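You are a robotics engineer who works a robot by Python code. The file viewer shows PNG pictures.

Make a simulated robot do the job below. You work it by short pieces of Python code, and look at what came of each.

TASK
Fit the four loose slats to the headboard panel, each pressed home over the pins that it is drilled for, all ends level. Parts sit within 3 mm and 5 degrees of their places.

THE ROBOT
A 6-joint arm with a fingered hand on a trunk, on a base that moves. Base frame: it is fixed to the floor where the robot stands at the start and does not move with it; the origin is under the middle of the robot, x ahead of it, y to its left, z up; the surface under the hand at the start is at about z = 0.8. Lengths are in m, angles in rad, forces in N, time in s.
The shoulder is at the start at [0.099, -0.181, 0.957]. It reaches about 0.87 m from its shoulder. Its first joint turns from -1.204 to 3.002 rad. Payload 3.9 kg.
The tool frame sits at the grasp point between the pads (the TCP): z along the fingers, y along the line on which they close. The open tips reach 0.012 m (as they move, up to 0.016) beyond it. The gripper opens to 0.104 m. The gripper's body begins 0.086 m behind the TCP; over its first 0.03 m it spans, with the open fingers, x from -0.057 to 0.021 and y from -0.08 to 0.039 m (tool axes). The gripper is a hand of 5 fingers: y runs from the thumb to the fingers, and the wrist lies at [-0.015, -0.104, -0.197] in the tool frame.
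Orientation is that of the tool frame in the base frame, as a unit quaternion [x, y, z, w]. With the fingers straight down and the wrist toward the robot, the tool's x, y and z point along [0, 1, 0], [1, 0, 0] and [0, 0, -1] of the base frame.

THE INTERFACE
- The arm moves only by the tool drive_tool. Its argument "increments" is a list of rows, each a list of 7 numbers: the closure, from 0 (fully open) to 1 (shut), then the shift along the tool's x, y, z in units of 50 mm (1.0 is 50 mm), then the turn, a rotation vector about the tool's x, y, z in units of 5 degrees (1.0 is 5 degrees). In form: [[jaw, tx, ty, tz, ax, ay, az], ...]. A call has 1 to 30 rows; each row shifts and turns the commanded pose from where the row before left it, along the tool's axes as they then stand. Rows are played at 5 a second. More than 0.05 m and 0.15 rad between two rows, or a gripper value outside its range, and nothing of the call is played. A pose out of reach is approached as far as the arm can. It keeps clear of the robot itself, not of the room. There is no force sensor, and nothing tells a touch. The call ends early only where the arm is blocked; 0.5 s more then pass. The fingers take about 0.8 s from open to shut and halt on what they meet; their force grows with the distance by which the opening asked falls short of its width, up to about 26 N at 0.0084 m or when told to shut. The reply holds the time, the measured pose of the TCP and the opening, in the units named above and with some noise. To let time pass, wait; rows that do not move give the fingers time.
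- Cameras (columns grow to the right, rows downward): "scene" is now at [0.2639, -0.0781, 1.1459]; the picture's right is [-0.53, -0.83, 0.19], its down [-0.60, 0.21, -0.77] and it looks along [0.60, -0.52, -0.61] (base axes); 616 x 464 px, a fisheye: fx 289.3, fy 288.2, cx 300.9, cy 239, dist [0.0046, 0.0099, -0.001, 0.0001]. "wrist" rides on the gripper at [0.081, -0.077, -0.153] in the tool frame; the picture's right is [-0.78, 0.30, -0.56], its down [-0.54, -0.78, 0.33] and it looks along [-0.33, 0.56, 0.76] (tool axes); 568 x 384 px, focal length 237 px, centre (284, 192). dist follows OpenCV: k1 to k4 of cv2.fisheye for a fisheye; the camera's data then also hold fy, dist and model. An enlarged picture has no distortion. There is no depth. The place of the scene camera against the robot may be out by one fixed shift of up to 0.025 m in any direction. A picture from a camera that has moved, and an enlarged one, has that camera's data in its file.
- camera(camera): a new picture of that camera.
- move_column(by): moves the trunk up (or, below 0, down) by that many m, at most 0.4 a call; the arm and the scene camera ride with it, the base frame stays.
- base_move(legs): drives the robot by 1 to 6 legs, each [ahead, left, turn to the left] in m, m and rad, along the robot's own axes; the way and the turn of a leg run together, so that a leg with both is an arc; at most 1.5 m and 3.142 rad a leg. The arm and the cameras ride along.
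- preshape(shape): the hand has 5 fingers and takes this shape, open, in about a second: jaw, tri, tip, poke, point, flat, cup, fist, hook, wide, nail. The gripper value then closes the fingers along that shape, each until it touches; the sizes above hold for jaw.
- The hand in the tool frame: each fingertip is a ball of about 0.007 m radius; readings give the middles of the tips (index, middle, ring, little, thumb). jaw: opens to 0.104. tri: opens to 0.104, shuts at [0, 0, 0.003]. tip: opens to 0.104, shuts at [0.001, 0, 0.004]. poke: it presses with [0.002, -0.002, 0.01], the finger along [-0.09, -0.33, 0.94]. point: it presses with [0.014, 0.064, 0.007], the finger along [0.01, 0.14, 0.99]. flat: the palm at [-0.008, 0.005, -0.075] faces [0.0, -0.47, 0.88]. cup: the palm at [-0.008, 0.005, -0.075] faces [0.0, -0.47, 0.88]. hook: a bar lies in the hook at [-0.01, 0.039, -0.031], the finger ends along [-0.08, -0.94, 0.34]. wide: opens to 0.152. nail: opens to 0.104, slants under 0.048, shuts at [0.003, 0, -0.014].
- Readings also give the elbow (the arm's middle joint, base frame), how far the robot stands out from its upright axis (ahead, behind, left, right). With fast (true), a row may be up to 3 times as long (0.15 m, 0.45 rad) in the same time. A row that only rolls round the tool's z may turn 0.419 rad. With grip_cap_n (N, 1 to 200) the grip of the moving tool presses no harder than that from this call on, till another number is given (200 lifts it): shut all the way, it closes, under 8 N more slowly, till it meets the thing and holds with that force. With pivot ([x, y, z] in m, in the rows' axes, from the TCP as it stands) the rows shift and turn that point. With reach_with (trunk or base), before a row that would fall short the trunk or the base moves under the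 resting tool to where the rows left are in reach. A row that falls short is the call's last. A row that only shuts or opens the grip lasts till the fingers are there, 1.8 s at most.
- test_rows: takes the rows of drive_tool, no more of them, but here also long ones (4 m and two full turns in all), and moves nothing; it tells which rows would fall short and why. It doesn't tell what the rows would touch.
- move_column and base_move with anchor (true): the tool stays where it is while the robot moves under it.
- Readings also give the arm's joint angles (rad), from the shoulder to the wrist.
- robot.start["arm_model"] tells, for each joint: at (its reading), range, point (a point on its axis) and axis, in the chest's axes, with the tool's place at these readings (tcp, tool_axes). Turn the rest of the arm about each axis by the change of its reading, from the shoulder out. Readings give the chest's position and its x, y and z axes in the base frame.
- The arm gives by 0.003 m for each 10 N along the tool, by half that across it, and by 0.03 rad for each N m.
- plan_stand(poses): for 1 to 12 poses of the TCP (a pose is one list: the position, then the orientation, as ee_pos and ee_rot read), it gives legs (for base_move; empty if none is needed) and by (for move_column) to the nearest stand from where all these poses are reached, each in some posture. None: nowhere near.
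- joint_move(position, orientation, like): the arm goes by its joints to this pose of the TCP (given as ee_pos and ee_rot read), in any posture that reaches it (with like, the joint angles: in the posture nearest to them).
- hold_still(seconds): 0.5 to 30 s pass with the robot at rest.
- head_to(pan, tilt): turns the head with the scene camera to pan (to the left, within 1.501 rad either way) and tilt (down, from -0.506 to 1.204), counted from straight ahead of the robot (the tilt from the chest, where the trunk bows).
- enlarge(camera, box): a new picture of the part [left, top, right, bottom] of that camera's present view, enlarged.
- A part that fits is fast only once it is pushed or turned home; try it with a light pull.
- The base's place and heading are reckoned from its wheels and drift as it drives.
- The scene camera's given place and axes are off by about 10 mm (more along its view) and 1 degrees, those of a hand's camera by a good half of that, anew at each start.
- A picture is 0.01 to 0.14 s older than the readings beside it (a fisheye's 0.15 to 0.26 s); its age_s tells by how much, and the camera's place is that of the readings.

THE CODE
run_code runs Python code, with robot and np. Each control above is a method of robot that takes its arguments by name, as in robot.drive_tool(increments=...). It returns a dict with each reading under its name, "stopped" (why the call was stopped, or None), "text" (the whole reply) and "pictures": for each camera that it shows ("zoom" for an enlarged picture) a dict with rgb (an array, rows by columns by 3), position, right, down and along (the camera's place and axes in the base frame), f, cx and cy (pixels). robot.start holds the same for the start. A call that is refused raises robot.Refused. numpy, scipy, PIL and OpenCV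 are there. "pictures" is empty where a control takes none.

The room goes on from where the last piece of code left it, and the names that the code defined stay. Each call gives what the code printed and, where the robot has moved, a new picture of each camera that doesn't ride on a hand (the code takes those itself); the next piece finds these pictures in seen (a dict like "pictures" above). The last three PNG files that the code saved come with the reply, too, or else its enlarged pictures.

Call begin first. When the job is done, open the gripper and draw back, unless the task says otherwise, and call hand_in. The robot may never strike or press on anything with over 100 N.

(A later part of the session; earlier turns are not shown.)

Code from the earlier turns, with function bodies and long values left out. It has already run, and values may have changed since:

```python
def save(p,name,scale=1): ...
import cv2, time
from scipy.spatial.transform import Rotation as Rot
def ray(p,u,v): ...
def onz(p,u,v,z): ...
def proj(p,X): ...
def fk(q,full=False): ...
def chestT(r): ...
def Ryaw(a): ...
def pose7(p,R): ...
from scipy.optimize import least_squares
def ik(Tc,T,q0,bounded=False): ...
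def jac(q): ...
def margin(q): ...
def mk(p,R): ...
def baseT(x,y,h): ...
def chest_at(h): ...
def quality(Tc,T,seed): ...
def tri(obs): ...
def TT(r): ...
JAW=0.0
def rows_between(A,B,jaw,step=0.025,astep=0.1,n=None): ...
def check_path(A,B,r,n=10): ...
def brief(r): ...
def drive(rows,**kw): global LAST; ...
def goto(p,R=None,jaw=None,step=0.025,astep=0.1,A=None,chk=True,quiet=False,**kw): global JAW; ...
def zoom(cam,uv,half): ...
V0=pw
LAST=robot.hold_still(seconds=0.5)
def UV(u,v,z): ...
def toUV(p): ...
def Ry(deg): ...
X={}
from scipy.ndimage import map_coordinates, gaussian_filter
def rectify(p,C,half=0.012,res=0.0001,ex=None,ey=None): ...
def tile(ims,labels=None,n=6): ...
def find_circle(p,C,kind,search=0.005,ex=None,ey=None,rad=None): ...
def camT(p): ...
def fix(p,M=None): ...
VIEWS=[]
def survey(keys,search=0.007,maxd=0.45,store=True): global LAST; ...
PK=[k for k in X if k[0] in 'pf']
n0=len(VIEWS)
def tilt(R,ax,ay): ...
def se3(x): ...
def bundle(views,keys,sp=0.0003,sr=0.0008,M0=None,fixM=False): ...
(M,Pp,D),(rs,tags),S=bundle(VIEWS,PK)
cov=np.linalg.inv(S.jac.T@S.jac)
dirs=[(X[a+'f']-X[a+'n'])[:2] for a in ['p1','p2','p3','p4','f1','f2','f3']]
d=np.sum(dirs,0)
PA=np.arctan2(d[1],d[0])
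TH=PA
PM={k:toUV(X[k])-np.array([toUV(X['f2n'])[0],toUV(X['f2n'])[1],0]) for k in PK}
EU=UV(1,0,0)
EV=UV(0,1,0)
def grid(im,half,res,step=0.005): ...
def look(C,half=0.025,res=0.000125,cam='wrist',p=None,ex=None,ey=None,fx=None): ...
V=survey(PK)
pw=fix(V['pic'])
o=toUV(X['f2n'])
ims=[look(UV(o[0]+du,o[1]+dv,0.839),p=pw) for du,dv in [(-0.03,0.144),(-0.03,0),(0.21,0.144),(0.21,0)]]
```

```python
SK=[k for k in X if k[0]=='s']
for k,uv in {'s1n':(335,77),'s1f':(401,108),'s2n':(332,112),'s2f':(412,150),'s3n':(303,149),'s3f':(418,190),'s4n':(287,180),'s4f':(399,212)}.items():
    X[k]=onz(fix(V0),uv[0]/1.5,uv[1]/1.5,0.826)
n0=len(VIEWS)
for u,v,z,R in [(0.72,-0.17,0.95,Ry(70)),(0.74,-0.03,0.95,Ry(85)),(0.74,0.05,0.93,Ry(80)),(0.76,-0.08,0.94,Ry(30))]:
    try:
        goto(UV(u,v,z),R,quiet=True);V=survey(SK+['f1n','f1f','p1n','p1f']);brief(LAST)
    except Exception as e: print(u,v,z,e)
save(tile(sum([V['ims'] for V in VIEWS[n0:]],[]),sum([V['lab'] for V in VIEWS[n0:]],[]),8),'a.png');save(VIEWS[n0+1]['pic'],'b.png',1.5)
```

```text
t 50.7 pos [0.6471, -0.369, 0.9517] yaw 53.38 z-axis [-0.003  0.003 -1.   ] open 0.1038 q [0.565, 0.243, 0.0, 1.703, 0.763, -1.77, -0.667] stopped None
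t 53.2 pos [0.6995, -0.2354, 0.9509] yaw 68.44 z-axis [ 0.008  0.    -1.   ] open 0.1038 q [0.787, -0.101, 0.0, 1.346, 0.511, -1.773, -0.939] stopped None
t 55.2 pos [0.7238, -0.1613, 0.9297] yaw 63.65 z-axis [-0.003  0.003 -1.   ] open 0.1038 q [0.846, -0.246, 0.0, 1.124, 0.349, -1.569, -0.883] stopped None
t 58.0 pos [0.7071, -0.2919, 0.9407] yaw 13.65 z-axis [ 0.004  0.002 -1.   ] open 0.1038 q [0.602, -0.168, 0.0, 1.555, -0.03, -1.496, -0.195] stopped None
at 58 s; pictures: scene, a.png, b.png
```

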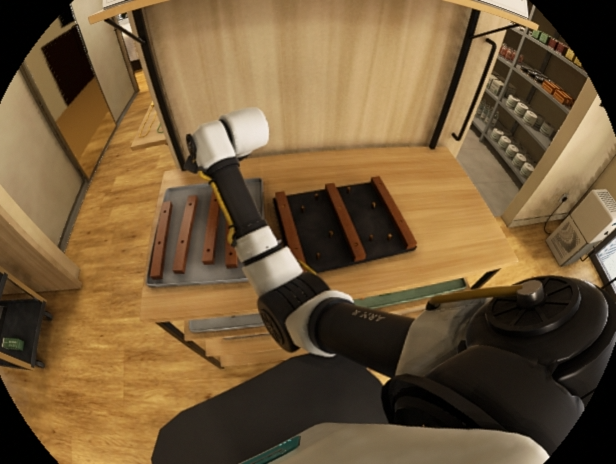

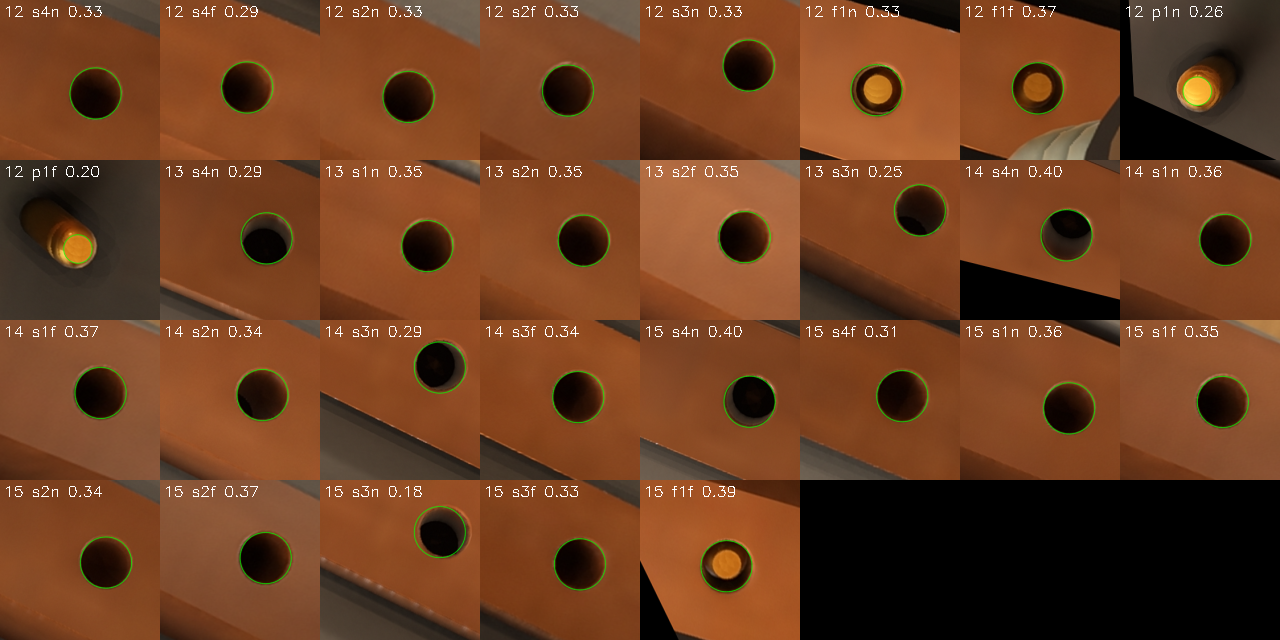

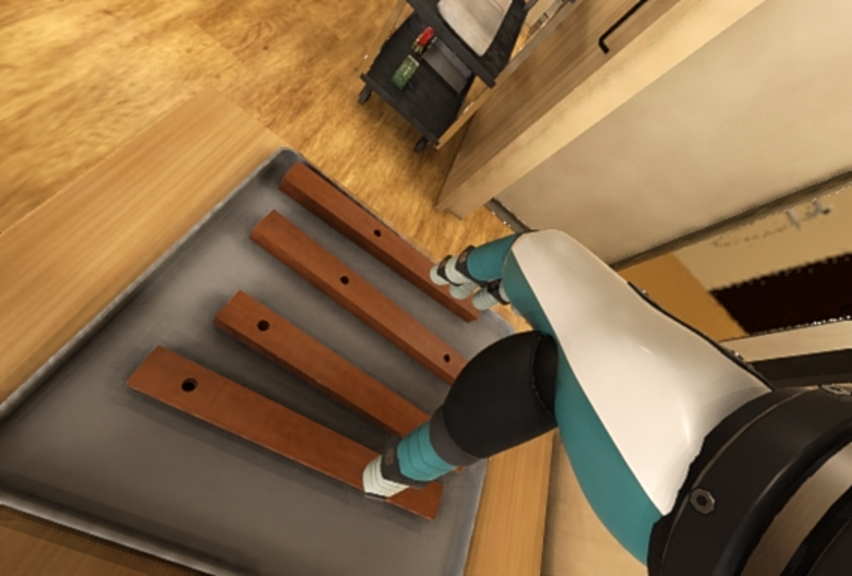

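```python
del VIEWS[15]['obs']['s3n']
(M,Pp,D),(rs,tags),S=bundle(VIEWS,PK+SK)
print('mount',S.x[:6]);print('rms mm',rs.std()*0.1,np.abs(rs).max()*0.1)
MC=M
for k,p in zip(PK+SK,Pp): X[k]=p
for k in sorted(X): print(k,toUV(X[k]))
for s in '1234':
    d=X['s%sf'%s]-X['s%sn'%s];print(s,np.linalg.norm(d),np.degrees(np.arctan2(d[1],d[0])-TH))
goto(UV(0.70,-0.12,0.98),Ry(60));LAST=robot.hold_still(seconds=0.5)
pw=fix(robot.camera(camera='wrist')['pictures']['wrist'])
ims=[];lab=[]
for s,(a,b) in {'1':(0.100,0.040),'2':(0.085,0.035),'3':(0.030,0.050),'4':(0.030,0.070)}.items():
    n,f=X['s%sn'%s],X['s%sf'%s];e=f-n;e[2]=0;e/=np.linalg.norm(e);ey=np.cross([0,0,1],e)
    ims+=[look(n-a*e,res=0.00018,p=pw,ex=e,ey=ey),look(f+b*e,res=0.00018,p=pw,ex=e,ey=ey)];lab+=['s%s near %.3f'%(s,a),'s%s far %.3f'%(s,b)]
save(tile(ims,lab,4),'a.png');save(pw,'b.png',1.5)
```

```text
mount [ 0.0005 -0.0037 -0.0055  0.0002  0.0082 -0.0096]
rms mm 0.041289074755142395 0.16395186500941214
f1f [ 0.7485 -0.2185  0.8391]
f1n [ 0.6084 -0.2182  0.839 ]
f2f [ 0.7083 -0.3624  0.8392]
f2n [ 0.5882 -0.3623  0.8391]
f3f [ 0.7681 -0.5066  0.8392]
f3n [ 0.628  -0.5064  0.8394]
p1f [ 0.7335 -0.2662  0.8388]
p1n [ 0.5834 -0.266   0.8386]
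p2f [ 0.7685 -0.3143  0.8389]
p2n [ 0.6383 -0.3141  0.8388]
p3f [ 0.7733 -0.4104  0.8392]
p3n [ 0.6032 -0.4102  0.8389]
p4f [ 0.7032 -0.4584  0.8391]
p4n [ 0.5931 -0.4582  0.839 ]
s1f [0.8321 0.1185 0.8223]
s1n [0.7221 0.1289 0.8227]
s2f [0.8376 0.0386 0.8236]
s2n [0.7097 0.0617 0.8233]
s3f [ 0.8339 -0.036   0.8233]
s3n [ 0.666  -0.0077  0.8241]
s4f [ 0.7921 -0.0792  0.8235]
s4n [ 0.643  -0.0633  0.8238]
1 0.11050605929446496 -5.366482047086176
2 0.12992989558362342 -10.216209991064824
3 0.17016322537989334 -9.544994348573313
4 0.1499491385784597 -6.082909668296965
t 59.7 pos [0.6384, -0.3134, 0.9779] yaw 43.48 z-axis [-0.007 -0.006 -1.   ] open 0.1038 q [0.564, 0.026, 0.0, 1.84, 0.463, -1.855, -0.51] stopped None
at 60 s; pictures: scene, a.png, b.png
```

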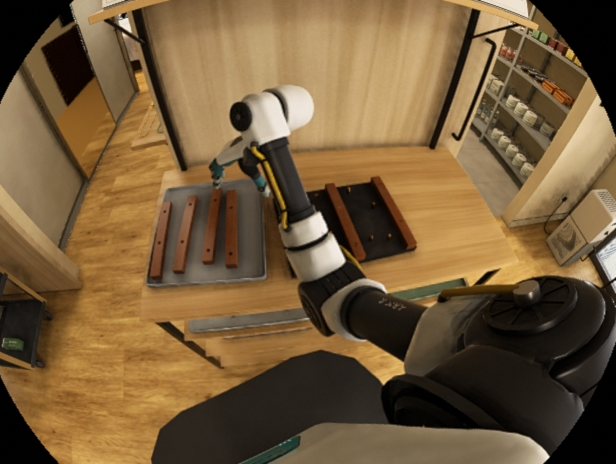

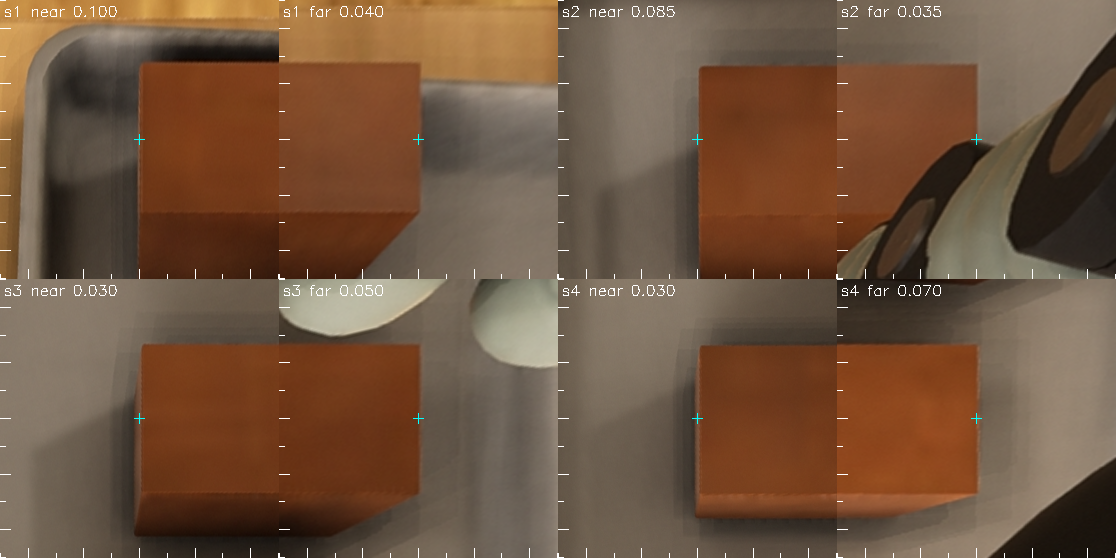

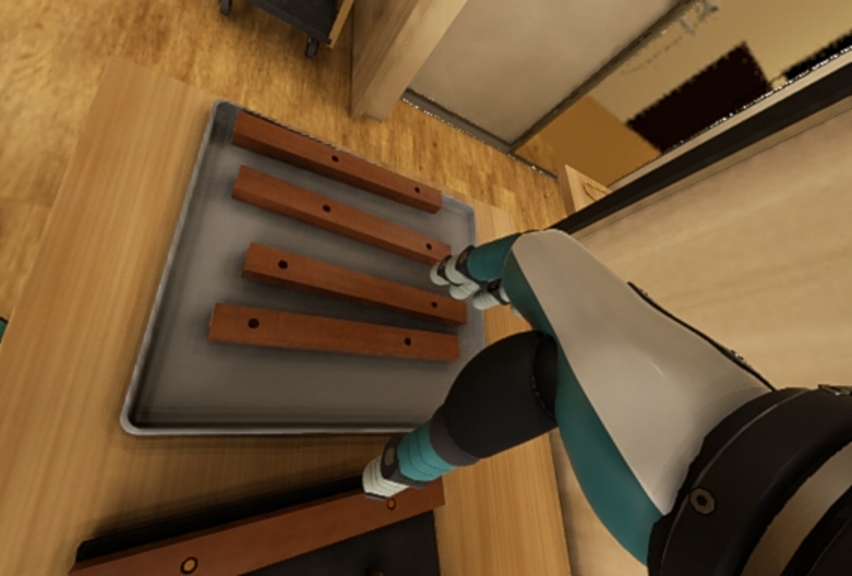

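```python
def grip(j,n=5,**kw):
    global JAW
    JAW=j;return drive([[j,0,0,0,0,0,0]]*n,**kw)
goto(UV(0.70,-0.25,0.98),Ry(80))
ims=[]
for sh in ['tri','jaw']:
    LAST=robot.preshape(shape=sh);print(sh,LAST['opening'],LAST['fingertips'])
    for j in (0.6,0.74):
        grip(j);print(j,LAST['opening'],LAST['fingertips'])
    ims.append(zoom('wrist',(300,240),100)['rgb'])
    ps=robot.camera(camera='scene')['pictures']['scene']
    z=zoom('scene',proj(ps,np.array(LAST['ee_pos'])+[0,0,0.03]),50)['rgb'];ims.append(cv2.resize(z,(384,384)))
save(np.vstack([np.hstack(ims[:2]),np.hstack(ims[2:])]),'a.png')
```

```text
t 62.0 pos [0.6, -0.4366, 0.981] yaw 63.76 z-axis [ 0.003  0.005 -1.   ] open 0.1038 q [0.518, 0.557, 0.0, 1.792, 1.171, -1.803, -0.714] stopped None
tri 0.1021 [[0.0087, 0.0584, 0.0025], [-0.009, 0.0593, 0.0035], [-0.0249, -0.0074, -0.0519], [-0.0361, -0.0089, -0.0571], [0.0001, -0.0595, 0.0021]]
0.6 0.0417 [[0.0097, 0.0281, 0.0038], [-0.0098, 0.0281, 0.0037], [-0.0243, -0.0067, -0.0547], [-0.0352, -0.0079, -0.0622], [0.0005, -0.0279, 0.0028]]
0.74 0.0244 [[0.0087, 0.0207, 0.0043], [-0.0089, 0.0208, 0.0048], [-0.0249, -0.0069, -0.0556], [-0.0352, -0.0079, -0.0622], [0.0003, -0.021, 0.003]]
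jaw 0.0983 [[0.0058, 0.055, 0.0035], [-0.0111, 0.057, 0.0054], [-0.0276, 0.0523, 0.0004], [-0.0419, 0.0489, -0.0152], [-0.0003, -0.0582, 0.002]]
0.6 0.041 [[0.0057, 0.0287, 0.0038], [-0.0104, 0.0283, 0.0036], [-0.0268, 0.0294, 0.0015], [-0.0418, 0.0305, -0.0121], [-0.0003, -0.0291, 0.0026]]
0.74 0.0257 [[0.0061, 0.0195, 0.0041], [-0.0117, 0.0209, 0.0039], [-0.0278, 0.0218, 0.0013], [-0.0433, 0.0227, -0.0131], [0.0, -0.0215, 0.0028]]
at 72 s; pictures: scene, a.png
```

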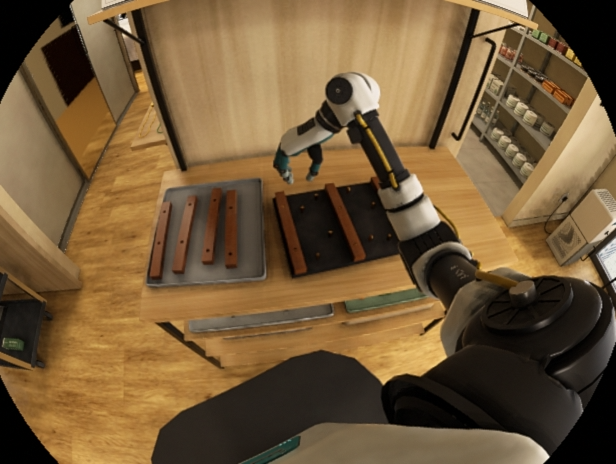

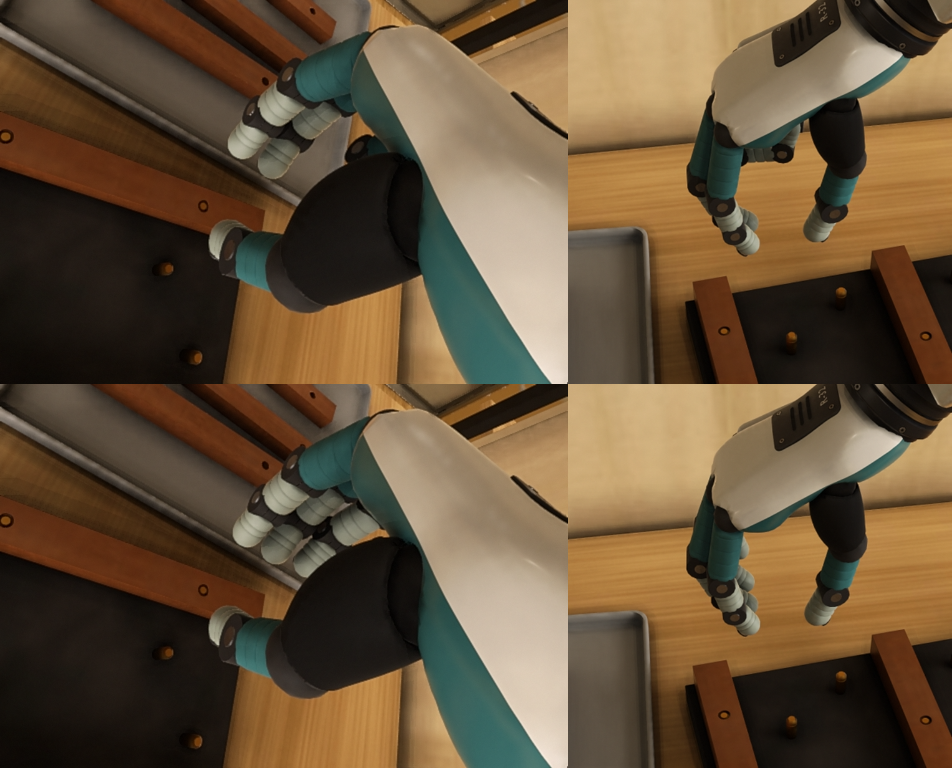

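```python
def meas(n=3):
    global LAST
    Ts=[]
    for i in range(n):
        LAST=robot.hold_still(seconds=0.5);Ts.append(TT(LAST))
    return mk(np.mean([T[:3,3] for T in Ts],0),Rot.from_matrix([T[:3,:3] for T in Ts]).mean().as_matrix())
def err(Tm,Tg): return Tg[:3,3]-Tm[:3,3],Rot.from_matrix(Tg[:3,:3]@Tm[:3,:3].T).as_rotvec()
def go(p,R=None,**kw):
    global CMD
    B=mk(p,CMD[:3,:3] if R is None else R)
    r=goto(B[:3,3],B[:3,:3],A=CMD,**kw);CMD=B
    return r
def nudge(dp,rv=(0,0,0),**kw):
    return go(CMD[:3,3]+np.array(dp),Rot.from_rotvec(rv).as_matrix()@CMD[:3,:3],**kw)
def settle(Tg,it=2):
    for i in range(it+1):
        Tm=meas(2);dp,rv=err(Tm,Tg);print(' err mm',(dp*1000).round(1),'mrad',(rv*1000).round(1))
        if i==it or (np.abs(dp).max()<0.0006 and np.abs(rv).max()<0.004): break
        nudge(dp,rv,quiet=True)
    return Tm
LAST=robot.preshape(shape='tri');grip(0.635)
CMD=meas(4)
OFF={'1':(0.100,0.040),'2':(0.085,0.035),'3':(0.030,0.050),'4':(0.030,0.070)}
def slat_frame(s):
    n,f=X['s%sn'%s],X['s%sf'%s];e=f-n;e[2]=0;e/=np.linalg.norm(e);a,b=OFF[s]
    c=((n-a*e)+(f+b*e))/2
    return c,np.arctan2(e[1],e[0])
c,h=slat_frame('4');print(c,np.degrees(h))
G=mk([c[0],c[1],0.8197],Ryaw(h+np.pi/2))
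go([c[0],c[1],0.93],G[:3,:3]);go([c[0],c[1],0.85])
Tm=settle(mk([c[0],c[1],0.85],G[:3,:3]))
print(LAST['opening'],LAST['fingertips'])
pw=fix(robot.camera(camera='wrist')['pictures']['wrist'])
im=cv2.resize(pw['rgb'],None,fx=2,fy=2,interpolation=cv2.INTER_CUBIC)
for ft in LAST['fingertips']:
    u=proj(pw,(Tm@np.r_[ft,1])[:3])*2;cv2.circle(im,(int(u[0]),int(u[1])),3,(0,255,0),-1)
save(im,'a.png')
ps=robot.camera(camera='scene')['pictures']['scene'];save(zoom('scene',proj(ps,c),50),'b.png')
```

```text
[ 0.6868 -0.2784  0.8237] -22.46991800234007
t 78.9 pos [0.6883, -0.2781, 0.931] yaw 67.51 z-axis [ 0.003 -0.007 -1.   ] open 0.0372 q [0.731, -0.003, 0.0, 1.386, 0.59, -1.768, -0.955] stopped None
t 80.3 pos [0.6896, -0.279, 0.8513] yaw 67.51 z-axis [ 0.003 -0.007 -1.   ] open 0.0372 q [0.674, -0.005, 0.0, 1.223, 0.576, -1.583, -1.077] stopped None
 err mm [-2.2  0.  -0.9] mrad [6.7 2.8 0.3]
 err mm [ 1.1  0.  -0.8] mrad [-8.2 -0.4  2.2]
 err mm [-0.2  0.2  1.4] mrad [2.7 3.5 2.2]
0.0372 [[0.0093, 0.0265, 0.0042], [-0.0092, 0.0263, 0.004], [-0.0253, -0.0067, -0.0548], [-0.0366, -0.0072, -0.0616], [-0.0002, -0.0273, 0.0023]]
at 84 s; pictures: scene, a.png, b.png
```

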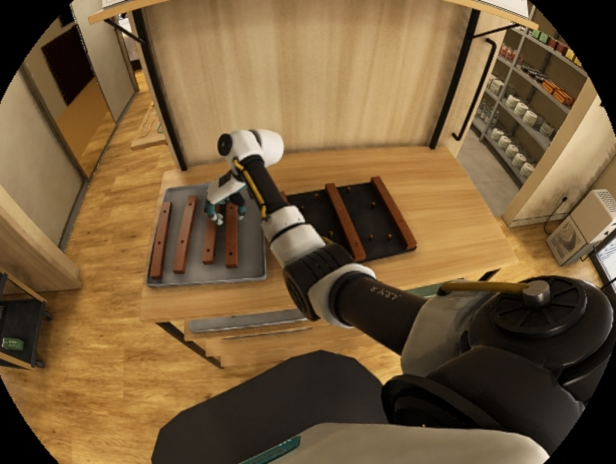

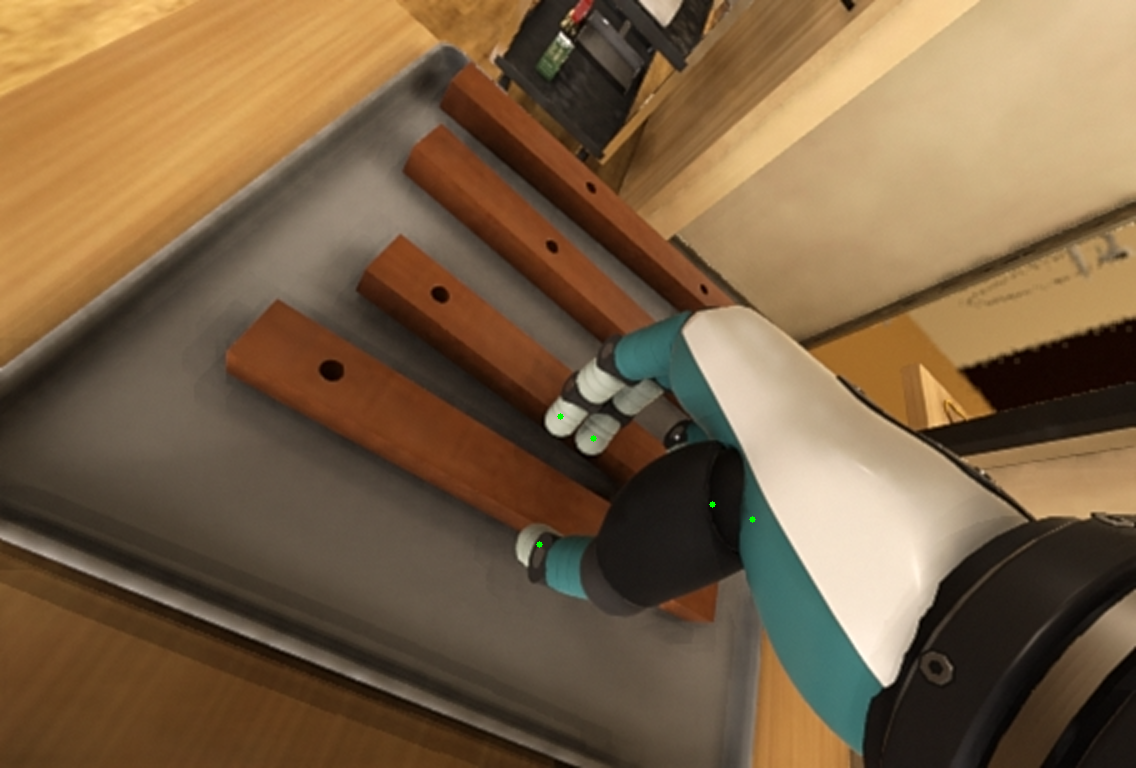

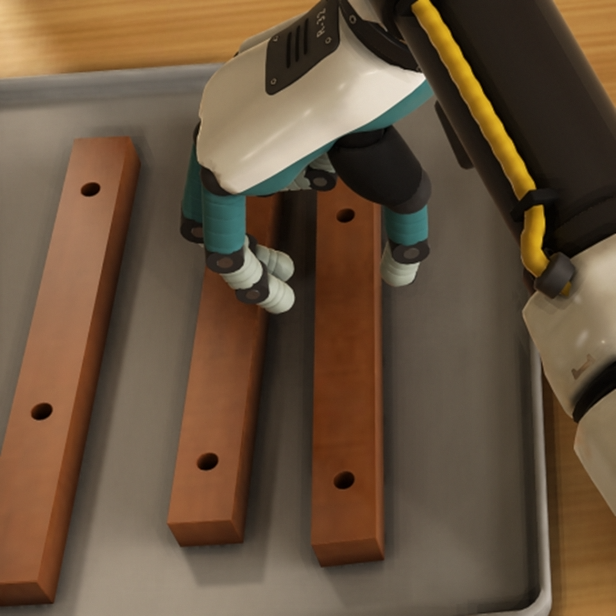

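```python
z=fix(zoom('wrist',proj(pw,X['s4n']),32));Cw,s,v=find_circle(z,X['s4n'],'hole');print('hole diff mm',(Cw-X['s4n'])*1000,s)
nudge([0,0,-0.015],step=0.005)
Tm=meas(2);print(err(Tm,G))
nudge([0,0,G[2,3]-Tm[2,3]],step=0.004)
Tm=meas(2);print(err(Tm,G))
def show(c=None,half=45):
    pw=fix(robot.camera(camera='wrist')['pictures']['wrist']);save(pw,'a.png',2)
    ps=robot.camera(camera='scene')['pictures']['scene'];save(zoom('scene',proj(ps,np.array(LAST['ee_pos']) if c is None else c),half),'b.png')
    return pw
pw=show()
```

```text
hole diff mm [ 0.3435 -0.0969  0.    ] 0.3273360754261028
t 85.3 pos [0.6861, -0.279, 0.8332] yaw 67.40 z-axis [ 0.004 -0.003 -1.   ] open 0.0372 q [0.667, -0.003, 0.0, 1.18, 0.579, -1.543, -1.103] stopped None
(array([ 0.0007,  0.0006, -0.0137]), array([0.0027, 0.0035, 0.0022]))
t 87.4 pos [0.6889, -0.2783, 0.8238] yaw 67.40 z-axis [ 0.01  0.   -1.  ] open 0.0372 q [0.667, -0.002, 0.0, 1.145, 0.588, -1.506, -1.126] stopped None
(array([-0.0018,  0.0001, -0.0041]), array([-0.0032,  0.0098,  0.0034]))
at 89 s; pictures: scene, a.png, b.png
```

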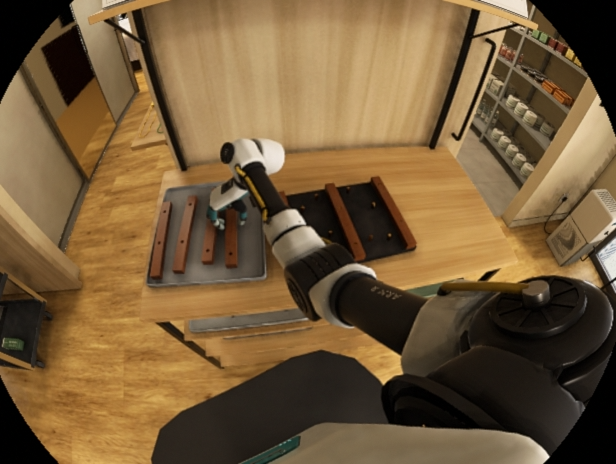

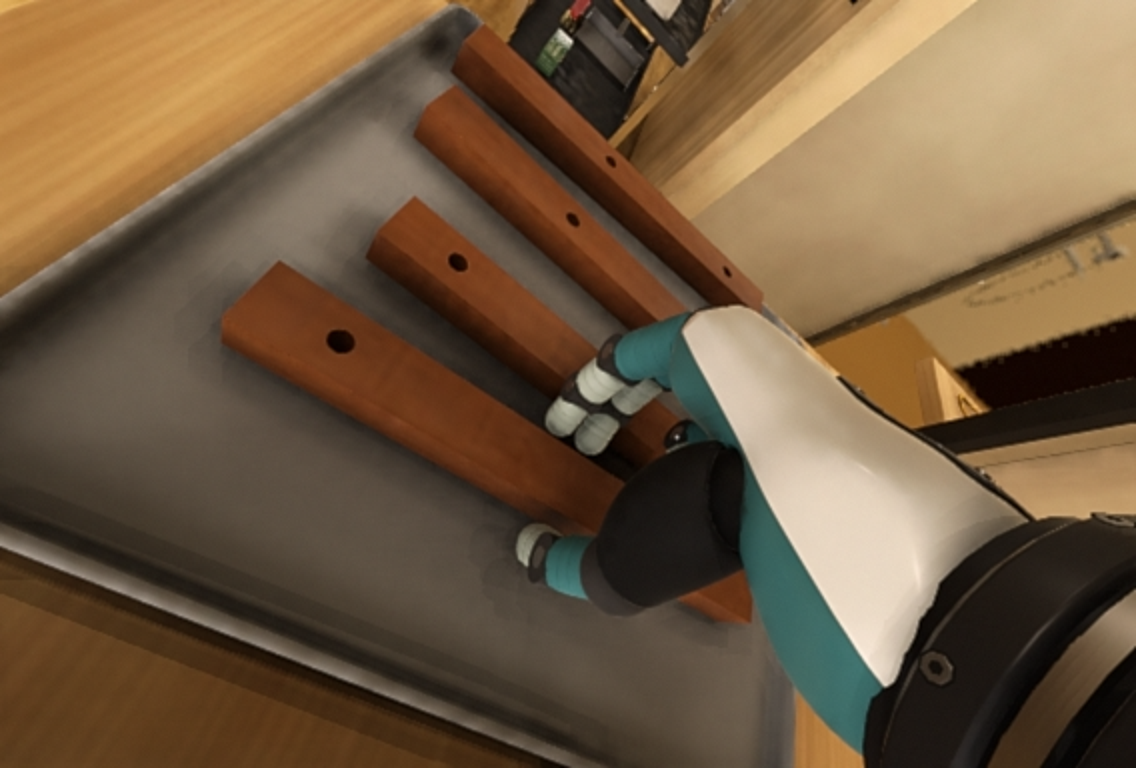

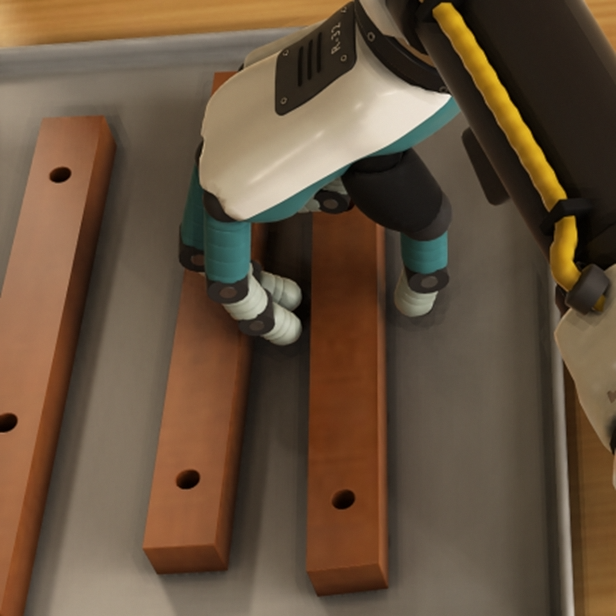

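```python
print(LAST['fingertips'],CMD[:3,3],LAST['ee_pos'],LAST['chest position'],LAST['trunk travel left (down, up)'])
for k in ['s4n','s3n','s2n']:
    z=fix(zoom('wrist',proj(pw,X[k]),32));Cw,s,v=find_circle(z,X[k],'hole');print(k,'hole diff mm',(Cw-X[k])*1000,s)
save(zoom('wrist',(295,210),40),'a.png')
ps=robot.camera(camera='scene')['pictures']['scene'];save(zoom('scene',proj(ps,np.array(LAST['ee_pos']))+[-8,0],25),'b.png')
```

```text
[[0.0093, 0.0265, 0.0042], [-0.0077, 0.0267, 0.0041], [-0.0253, -0.0067, -0.0548], [-0.0366, -0.0072, -0.0616], [-0.0002, -0.0273, 0.0023]] [ 0.6857 -0.2783  0.8196] [0.6882, -0.2786, 0.8239] [0.0868, -0.1529, 1.2659] [-0.369, 0.088]
s4n hole diff mm [-0.4836  0.2618  0.    ] 0.33076569296272257
s3n hole diff mm [0.0275 1.8062 0.    ] 0.3569592552844487
s2n hole diff mm [-0.7007  0.4686  0.    ] 0.3446923315356074
at 89 s; pictures: a.png, b.png
```

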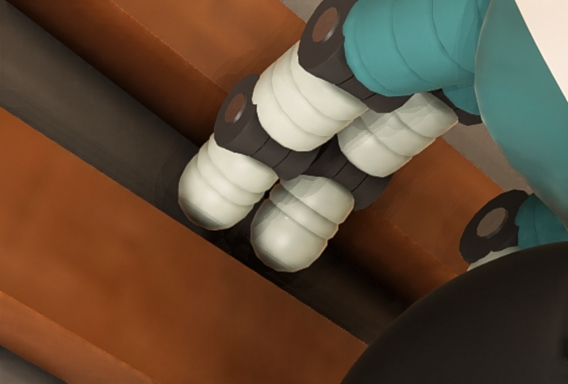

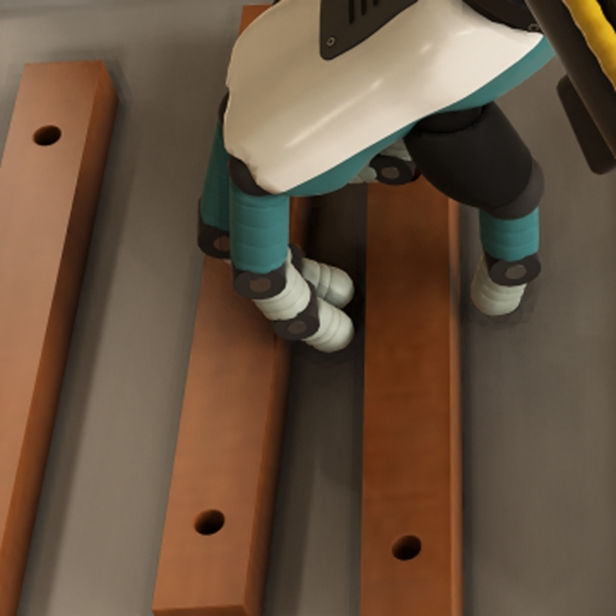

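```python
nudge([0,0,0.007],step=0.004)
grip(0.682,3);print(LAST['opening'],LAST['fingertips'])
nudge(-0.001*G[:3,1])
Tm=meas(2);dp,rv=err(Tm,G);print(G[:3,:3].T@dp,rv)
nudge([0,0,-0.005],step=0.002)
Tm=meas(2);dp,rv=err(Tm,G);print(G[:3,:3].T@dp,rv,LAST['fingertips'])
save(zoom('wrist',(285,235),60),'a.png')
```

```text
t 89.5 pos [0.6858, -0.2781, 0.8278] yaw 67.40 z-axis [ 0.003 -0.005 -1.   ] open 0.0371 q [0.665, -0.003, 0.0, 1.161, 0.579, -1.524, -1.115] stopped None
0.031 [[0.0095, 0.0235, 0.0039], [-0.0082, 0.0239, 0.0038], [-0.0253, -0.0067, -0.0548], [-0.0369, -0.0076, -0.0617], [-0.0003, -0.0242, 0.0035]]
t 91.0 pos [0.6858, -0.2783, 0.8278] yaw 67.40 z-axis [ 0.003 -0.005 -1.   ] open 0.032 q [0.667, -0.003, 0.0, 1.159, 0.579, -1.524, -1.115] stopped None
[-0.0005  0.0004  0.008 ] [0.0047 0.0031 0.0022]
t 92.9 pos [0.6878, -0.2804, 0.8219] yaw 67.40 z-axis [ 0.003 -0.005 -1.   ] open 0.0319 q [0.667, -0.002, 0.0, 1.14, 0.583, -1.51, -1.126] stopped None
[0.0018 0.0013 0.0018] [0.0047 0.0031 0.0022] [[0.0095, 0.0242, 0.0038], [-0.0089, 0.0228, 0.0027], [-0.0253, -0.0067, -0.0548], [-0.0369, -0.0076, -0.0617], [-0.0003, -0.0242, 0.0035]]
at 94 s; pictures: scene, a.png
```

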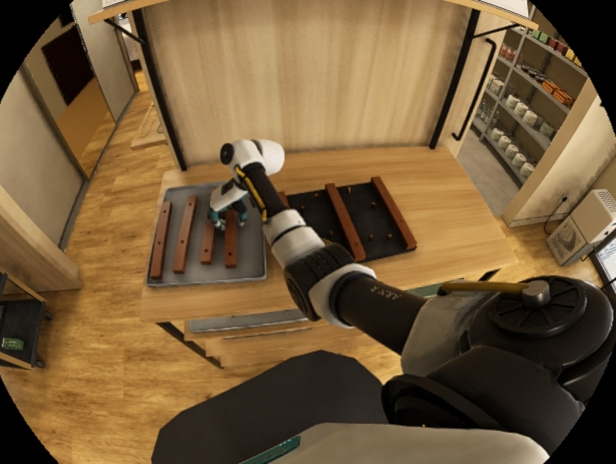

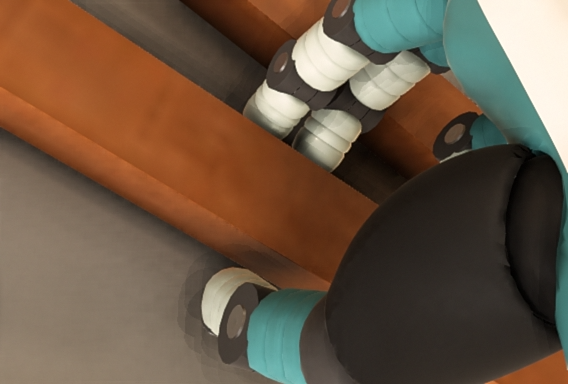

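```python
grip(1.0,4,grip_cap_n=6);print(LAST['opening'],LAST['fingertips'])
grip(1.0,4,grip_cap_n=200);print(LAST['opening'],LAST['fingertips'])
Tm=meas(1);pw0=fix(robot.camera(camera='wrist')['pictures']['wrist'])
nudge([0,0,0.02],step=0.004)
Tm=meas(1);print(LAST['opening'],LAST['fingertips'])
pw=show()
save(np.hstack([pw0['rgb'],pw['rgb']]),'c.png',1.3)
```

```text
0.0229 [[0.0089, 0.0176, 0.0037], [-0.0077, 0.019, 0.0043], [-0.0236, -0.0072, -0.0633], [-0.0359, -0.006, -0.0681], [-0.0005, -0.0192, 0.003]]
0.0207 [[0.0094, 0.0174, 0.0038], [-0.0083, 0.0171, 0.003], [-0.0255, -0.0051, -0.065], [-0.0372, -0.0051, -0.0697], [-0.0008, -0.0184, 0.0023]]
t 98.3 pos [0.6877, -0.279, 0.8413] yaw 67.40 z-axis [ 0.003 -0.005 -1.   ] open 0.0207 q [0.667, -0.002, 0.0, 1.206, 0.579, -1.562, -1.089] stopped None
0.0207 [[0.0074, 0.017, 0.0039], [-0.0083, 0.0171, 0.003], [-0.0241, -0.0045, -0.0649], [-0.0372, -0.0051, -0.0697], [0.0004, -0.0186, 0.0021]]
at 99 s; pictures: scene, a.png, b.png, c.png
```

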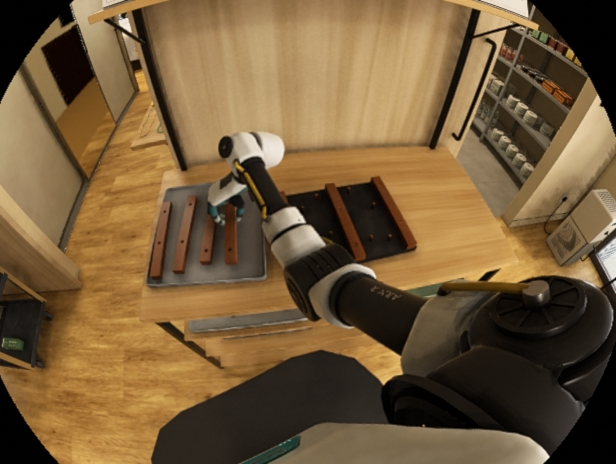

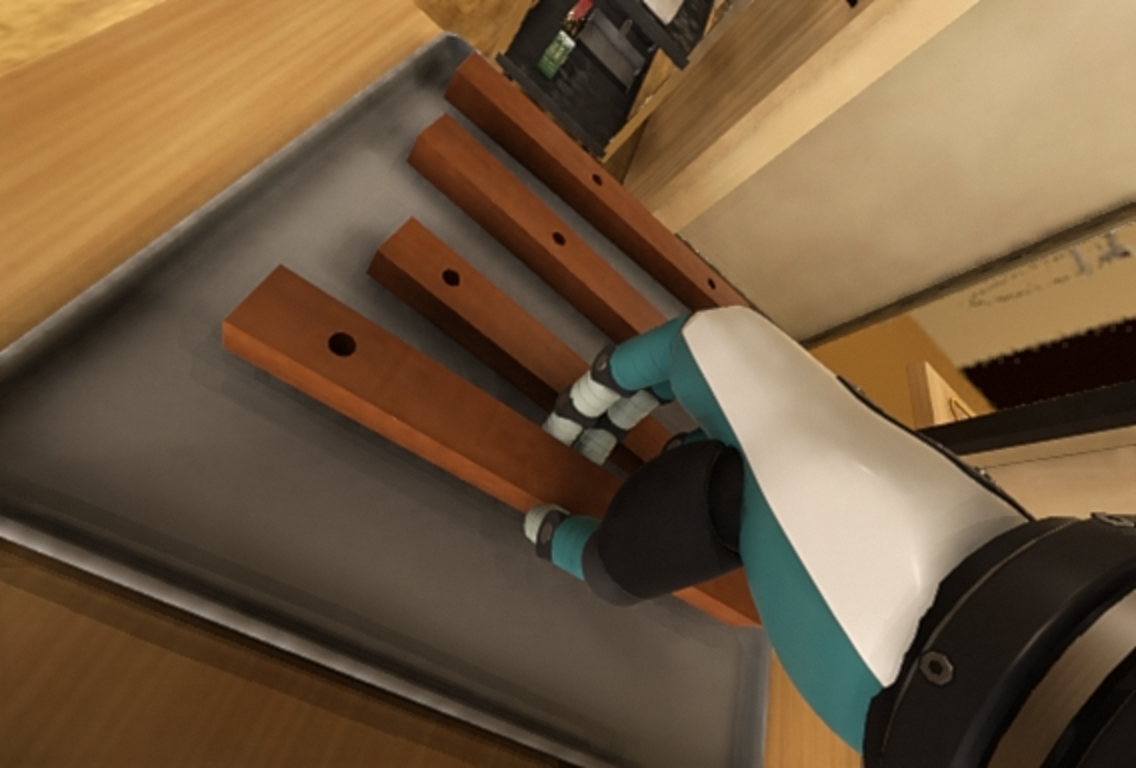

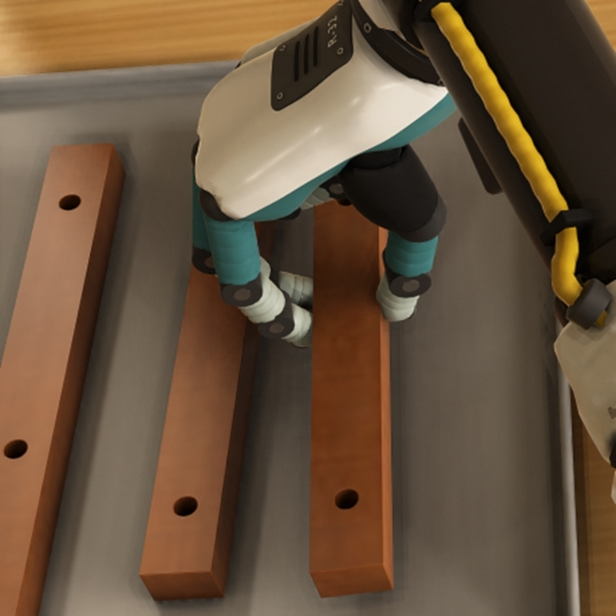

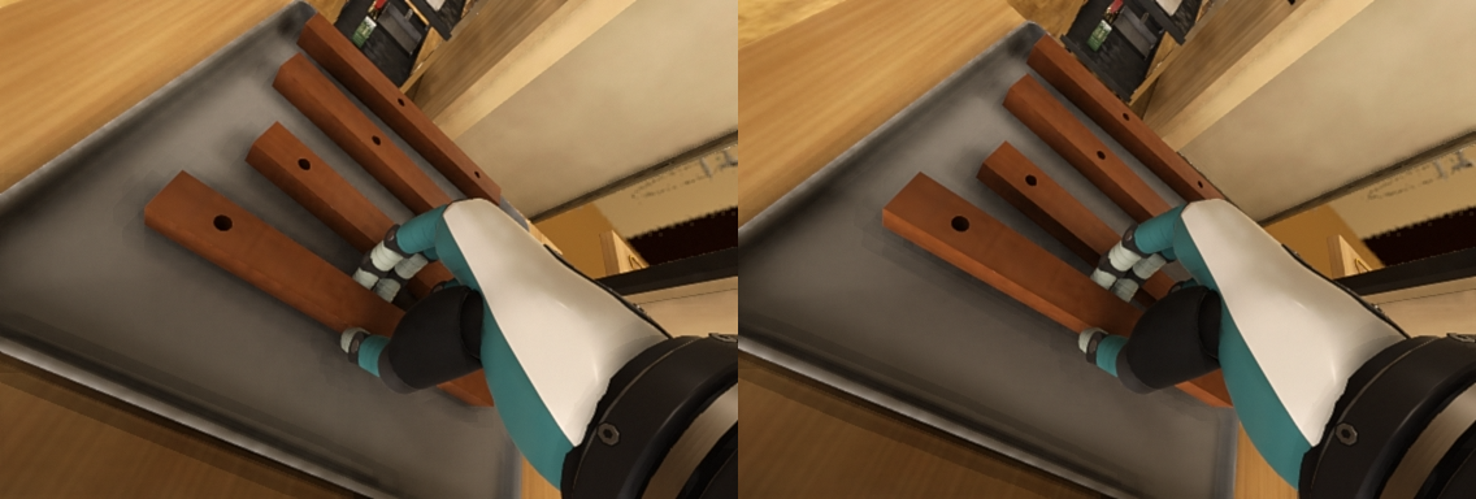

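```python
SL,SW,SH=0.250,0.0268,0.020
HANDPOLY2=np.array([(266,212),(278,190),(298,168),(345,150),(375,148),(420,186),(568,262),(568,384),(430,384),(385,325),(372,290),(335,298),(312,308),(272,288),(258,268),(260,250),(275,248),(298,255),(308,238),(296,236)],np.float32)
def model_pts(W,H,hx,L=0.250,xr=(-0.12,0.121),side=-1):
    # list of (point, tangent, tag); slat frame: origin top centre, z down
    out=[]
    for x in np.arange(xr[0],xr[1],0.004):
        out+=[((x,W/2,0),(1,0,0),'t+'),((x,-W/2,0),(1,0,0),'t-'),((x,side*W/2,H),(1,0,0),'b')]
    for y in np.linspace(-0.4,0.4,9): out+=[((L/2,y*W,0),(0,1,0),'e')]
    for h in hx:
        for a in np.linspace(0,2*np.pi,16,endpoint=False): out.append(((h+0.0045*np.cos(a),0.0045*np.sin(a),0),(-np.sin(a),np.cos(a),0),'h'))
    return np.array([o[0] for o in out],float),np.array([o[1] for o in out],float),[o[2] for o in out]
def grab_tiles(p,Ts,xs=(0.105,0.065,0.025,-0.10),half=48):
    tl=[]
    for x in xs:
        uv=proj(p,(Ts@np.array([x,0,0.005,1]))[:3])
        if 0<uv[0]<568 and 0<uv[1]<384:
            z=fix(zoom('wrist',uv,half));z['F']=np.stack([gaussian_filter(np.log(z['rgb'][...,c].astype(float)+10),1.0) for c in range(3)],-1);tl.append(z)
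    return tl
def fit_slat(p,tl,Ts,hx,searches=(10,6,4,3),free='pose',poly=None,xr=(-0.12,0.121),W=None,H=None,prior=None):
    poly=HANDPOLY2 if poly is None else poly
    W=W or SW;H=H or SH;Ts=Ts.copy();Tp=Ts.copy()
    for sr in searches:
        Pm,Tn,tags=model_pts(W,H,hx,xr=xr);Pw=Pm@Ts[:3,:3].T+Ts[:3,3];Tw=Tn@Ts[:3,:3].T
        uv0=proj(p,Pw);obs=[]
        for i in range(len(Pm)):
            if cv2.pointPolygonTest(poly,(float(uv0[i,0]),float(uv0[i,1])),True)>-3: continue
            best=None
            for j,z in enumerate(tl):
                u=proj(z,Pw[i]);mg=min(u[0],568-u[0],u[1],384-u[1])
                if mg>sr+3 and (best is None or mg>best[0]): best=(mg,j,u)
            if best is None: continue
            _,j,u=best;z=tl[j];t=proj(z,Pw[i]+Tw[i]*1e-4)-u;t/=np.linalg.norm(t);n=np.array([-t[1],t[0]])
            s=np.arange(-sr-1,sr+1.01,0.5);tt=np.arange(-1,1.1,1) if tags[i]=='h' else np.arange(-6,6.1,1.5)
            C=u+s[:,None,None]*n+tt[None,:,None]*t-0.5
            pr=np.stack([map_coordinates(z['F'][...,c],[C[...,1],C[...,0]],order=1,mode='nearest').mean(1) for c in range(3)],-1)
            g=np.linalg.norm(pr[2:]-pr[:-2],axis=1);k=g.argmax()
            if k==0 or k==len(g)-1 or g[k]<0.012: continue
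            o=0.5*(g[k-1]-g[k+1])/(g[k-1]-2*g[k]+g[k+1]);obs.append((i,j,u+n*(s[k+1]+o*0.5),n))
        I=[o[0] for o in obs];J=np.array([o[1] for o in obs]);U=np.array([o[2] for o in obs]);N=np.array([o[3] for o in obs])
        def build(x):
            if free=='pose': return Ts@se3(x),W,H
            return Ts@se3(np.r_[x[0],x[1],0,0,0,x[2]]),W+x[3],H+x[4]
        def res(x):
            T,w,h=build(x);Q=model_pts(w,h,hx,xr=xr)[0][I]@T[:3,:3].T+T[:3,3];r=np.zeros(len(I))
            for j,z in enumerate(tl):
                m=J==j
                if m.any(): r[m]=((proj(z,Q[m])-U[m])*N[m]).sum(1)
            return np.r_[r,x*(10 if free=='pose' else 1)]
        S=least_squares(res,np.zeros(6 if free=='pose' else 5),loss='cauchy',f_scale=max(0.5,sr/8),x_scale=0.001)
        Ts,W,H=build(S.x)
    r=S.fun[:len(I)];cov=np.linalg.inv(S.jac.T@S.jac)*0.25
    vis=[z['rgb'].copy() for z in tl]
    for (i,j,u,n),ri in zip(obs,r): cv2.circle(vis[j],(int(u[0]),int(u[1])),2,(0,255,0) if abs(ri)<1 else (255,0,0),-1)
    return dict(T=Ts,W=W,H=H,med=np.median(np.abs(r)),inl=(np.abs(r)<1).mean(),n=len(r),sd=np.sqrt(np.diag(cov)),vis=vis,tags=[tags[i] for i in I],r=r)
for s,hx in (('2',[0.04]),('3',[0.095])):
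    c,h=slat_frame(s);Ts=mk(c,Ryaw(h+np.pi/2))
    tl=grab_tiles(pw,Ts,xs=(0.11,0.07,0.03),half=32)
    F=fit_slat(pw,tl,Ts,hx,searches=(16,10,5,3),free='dims',xr=(0.02,0.121))
    print(s,F['W'],F['H'],F['med'],F['inl'],F['n'],F['sd'],toUV(F['T'][:3,3]),toUV(c))
    save(tile(F['vis'],None,3),'s%s.png'%s)
```

```text
2 0.026965369061132363 0.019762541924471782 0.0656843472486273 0.9705882352941176 102 [0.     0.     0.0006 0.     0.    ] [0.7488 0.0551 0.8235] [0.7491 0.0546 0.8235]
3 0.022039725233117778 0.012668183969095323 0.10536321766429066 0.6458333333333334 48 [0.     0.0001 0.0013 0.0001 0.0001] [ 0.7588 -0.0257  0.8237] [ 0.7598 -0.0235  0.8237]
at 99 s; pictures: s2.png, s3.png
```

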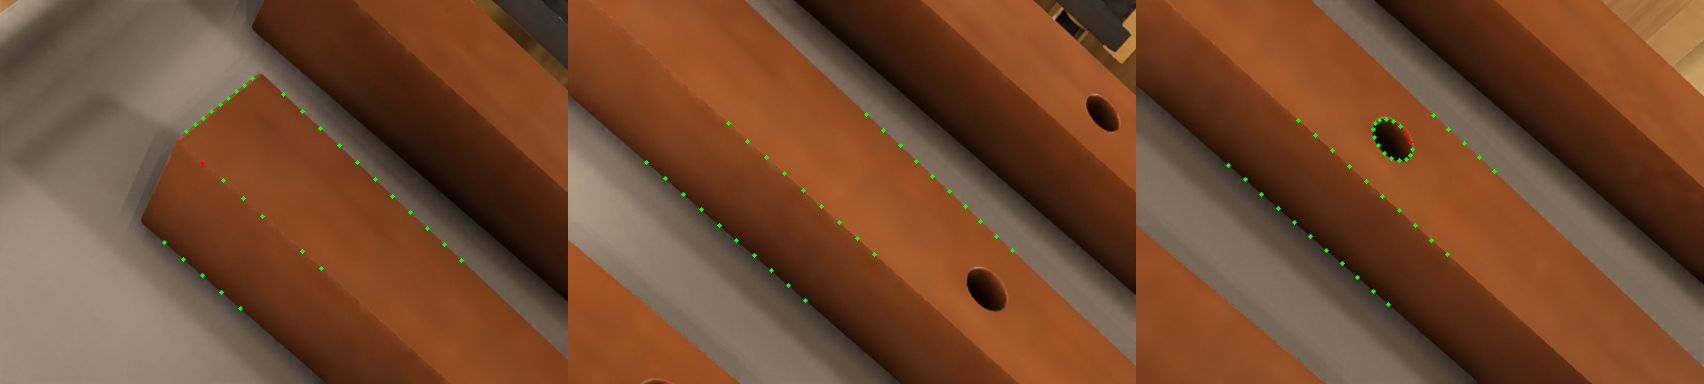

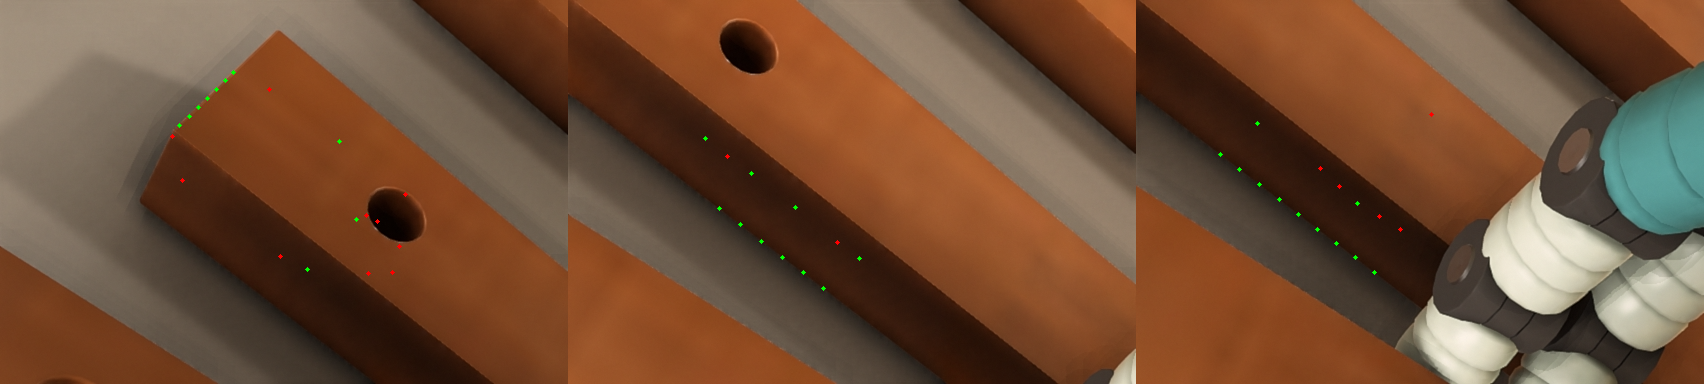

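```python
SW,SH=0.0269,0.0199
nudge([0,0,0.045],step=0.008)
Tm=meas(2)
def held(hx,init=None,searches=(24,14,8,4,3)):
    p=fix(robot.camera(camera='wrist')['pictures']['wrist']);Tc=camT(p)
    Ts=Tc@init if init is not None else TT(LAST)@mk([0,0,-0.002],np.eye(3))
    tl=grab_tiles(p,Ts)
    F=fit_slat(p,tl,Ts,hx,searches=searches)
    F['cam']=Tc;F['rel']=np.linalg.inv(Tc)@F['T'];F['p']=p;F['tl']=tl
    Tt=np.linalg.inv(TT(LAST))@F['T']
    print('in hand mm',(Tt[:3,3]*1000).round(2),'deg',np.degrees(Rot.from_matrix(Tt[:3,:3]).as_rotvec()).round(2),'med %.2f inl %.2f n %d'%(F['med'],F['inl'],F['n']),'sd',(F['sd']*1000).round(2))
    return F
F=held([0.095]);save(tile(F['vis'],None,2),'a.png')
```

```text
t 100.5 pos [0.6887, -0.279, 0.8873] yaw 67.40 z-axis [ 0.003 -0.005 -1.   ] open 0.0207 q [0.691, -0.003, 0.0, 1.312, 0.583, -1.672, -1.018] stopped None
in hand mm [ 1.22  0.76 -0.33] deg [ 1.23  0.99 -3.28] med 0.08 inl 0.97 n 113 sd [0.04 0.12 0.29 1.16 3.12 1.24]
at 102 s; pictures: scene, a.png
```

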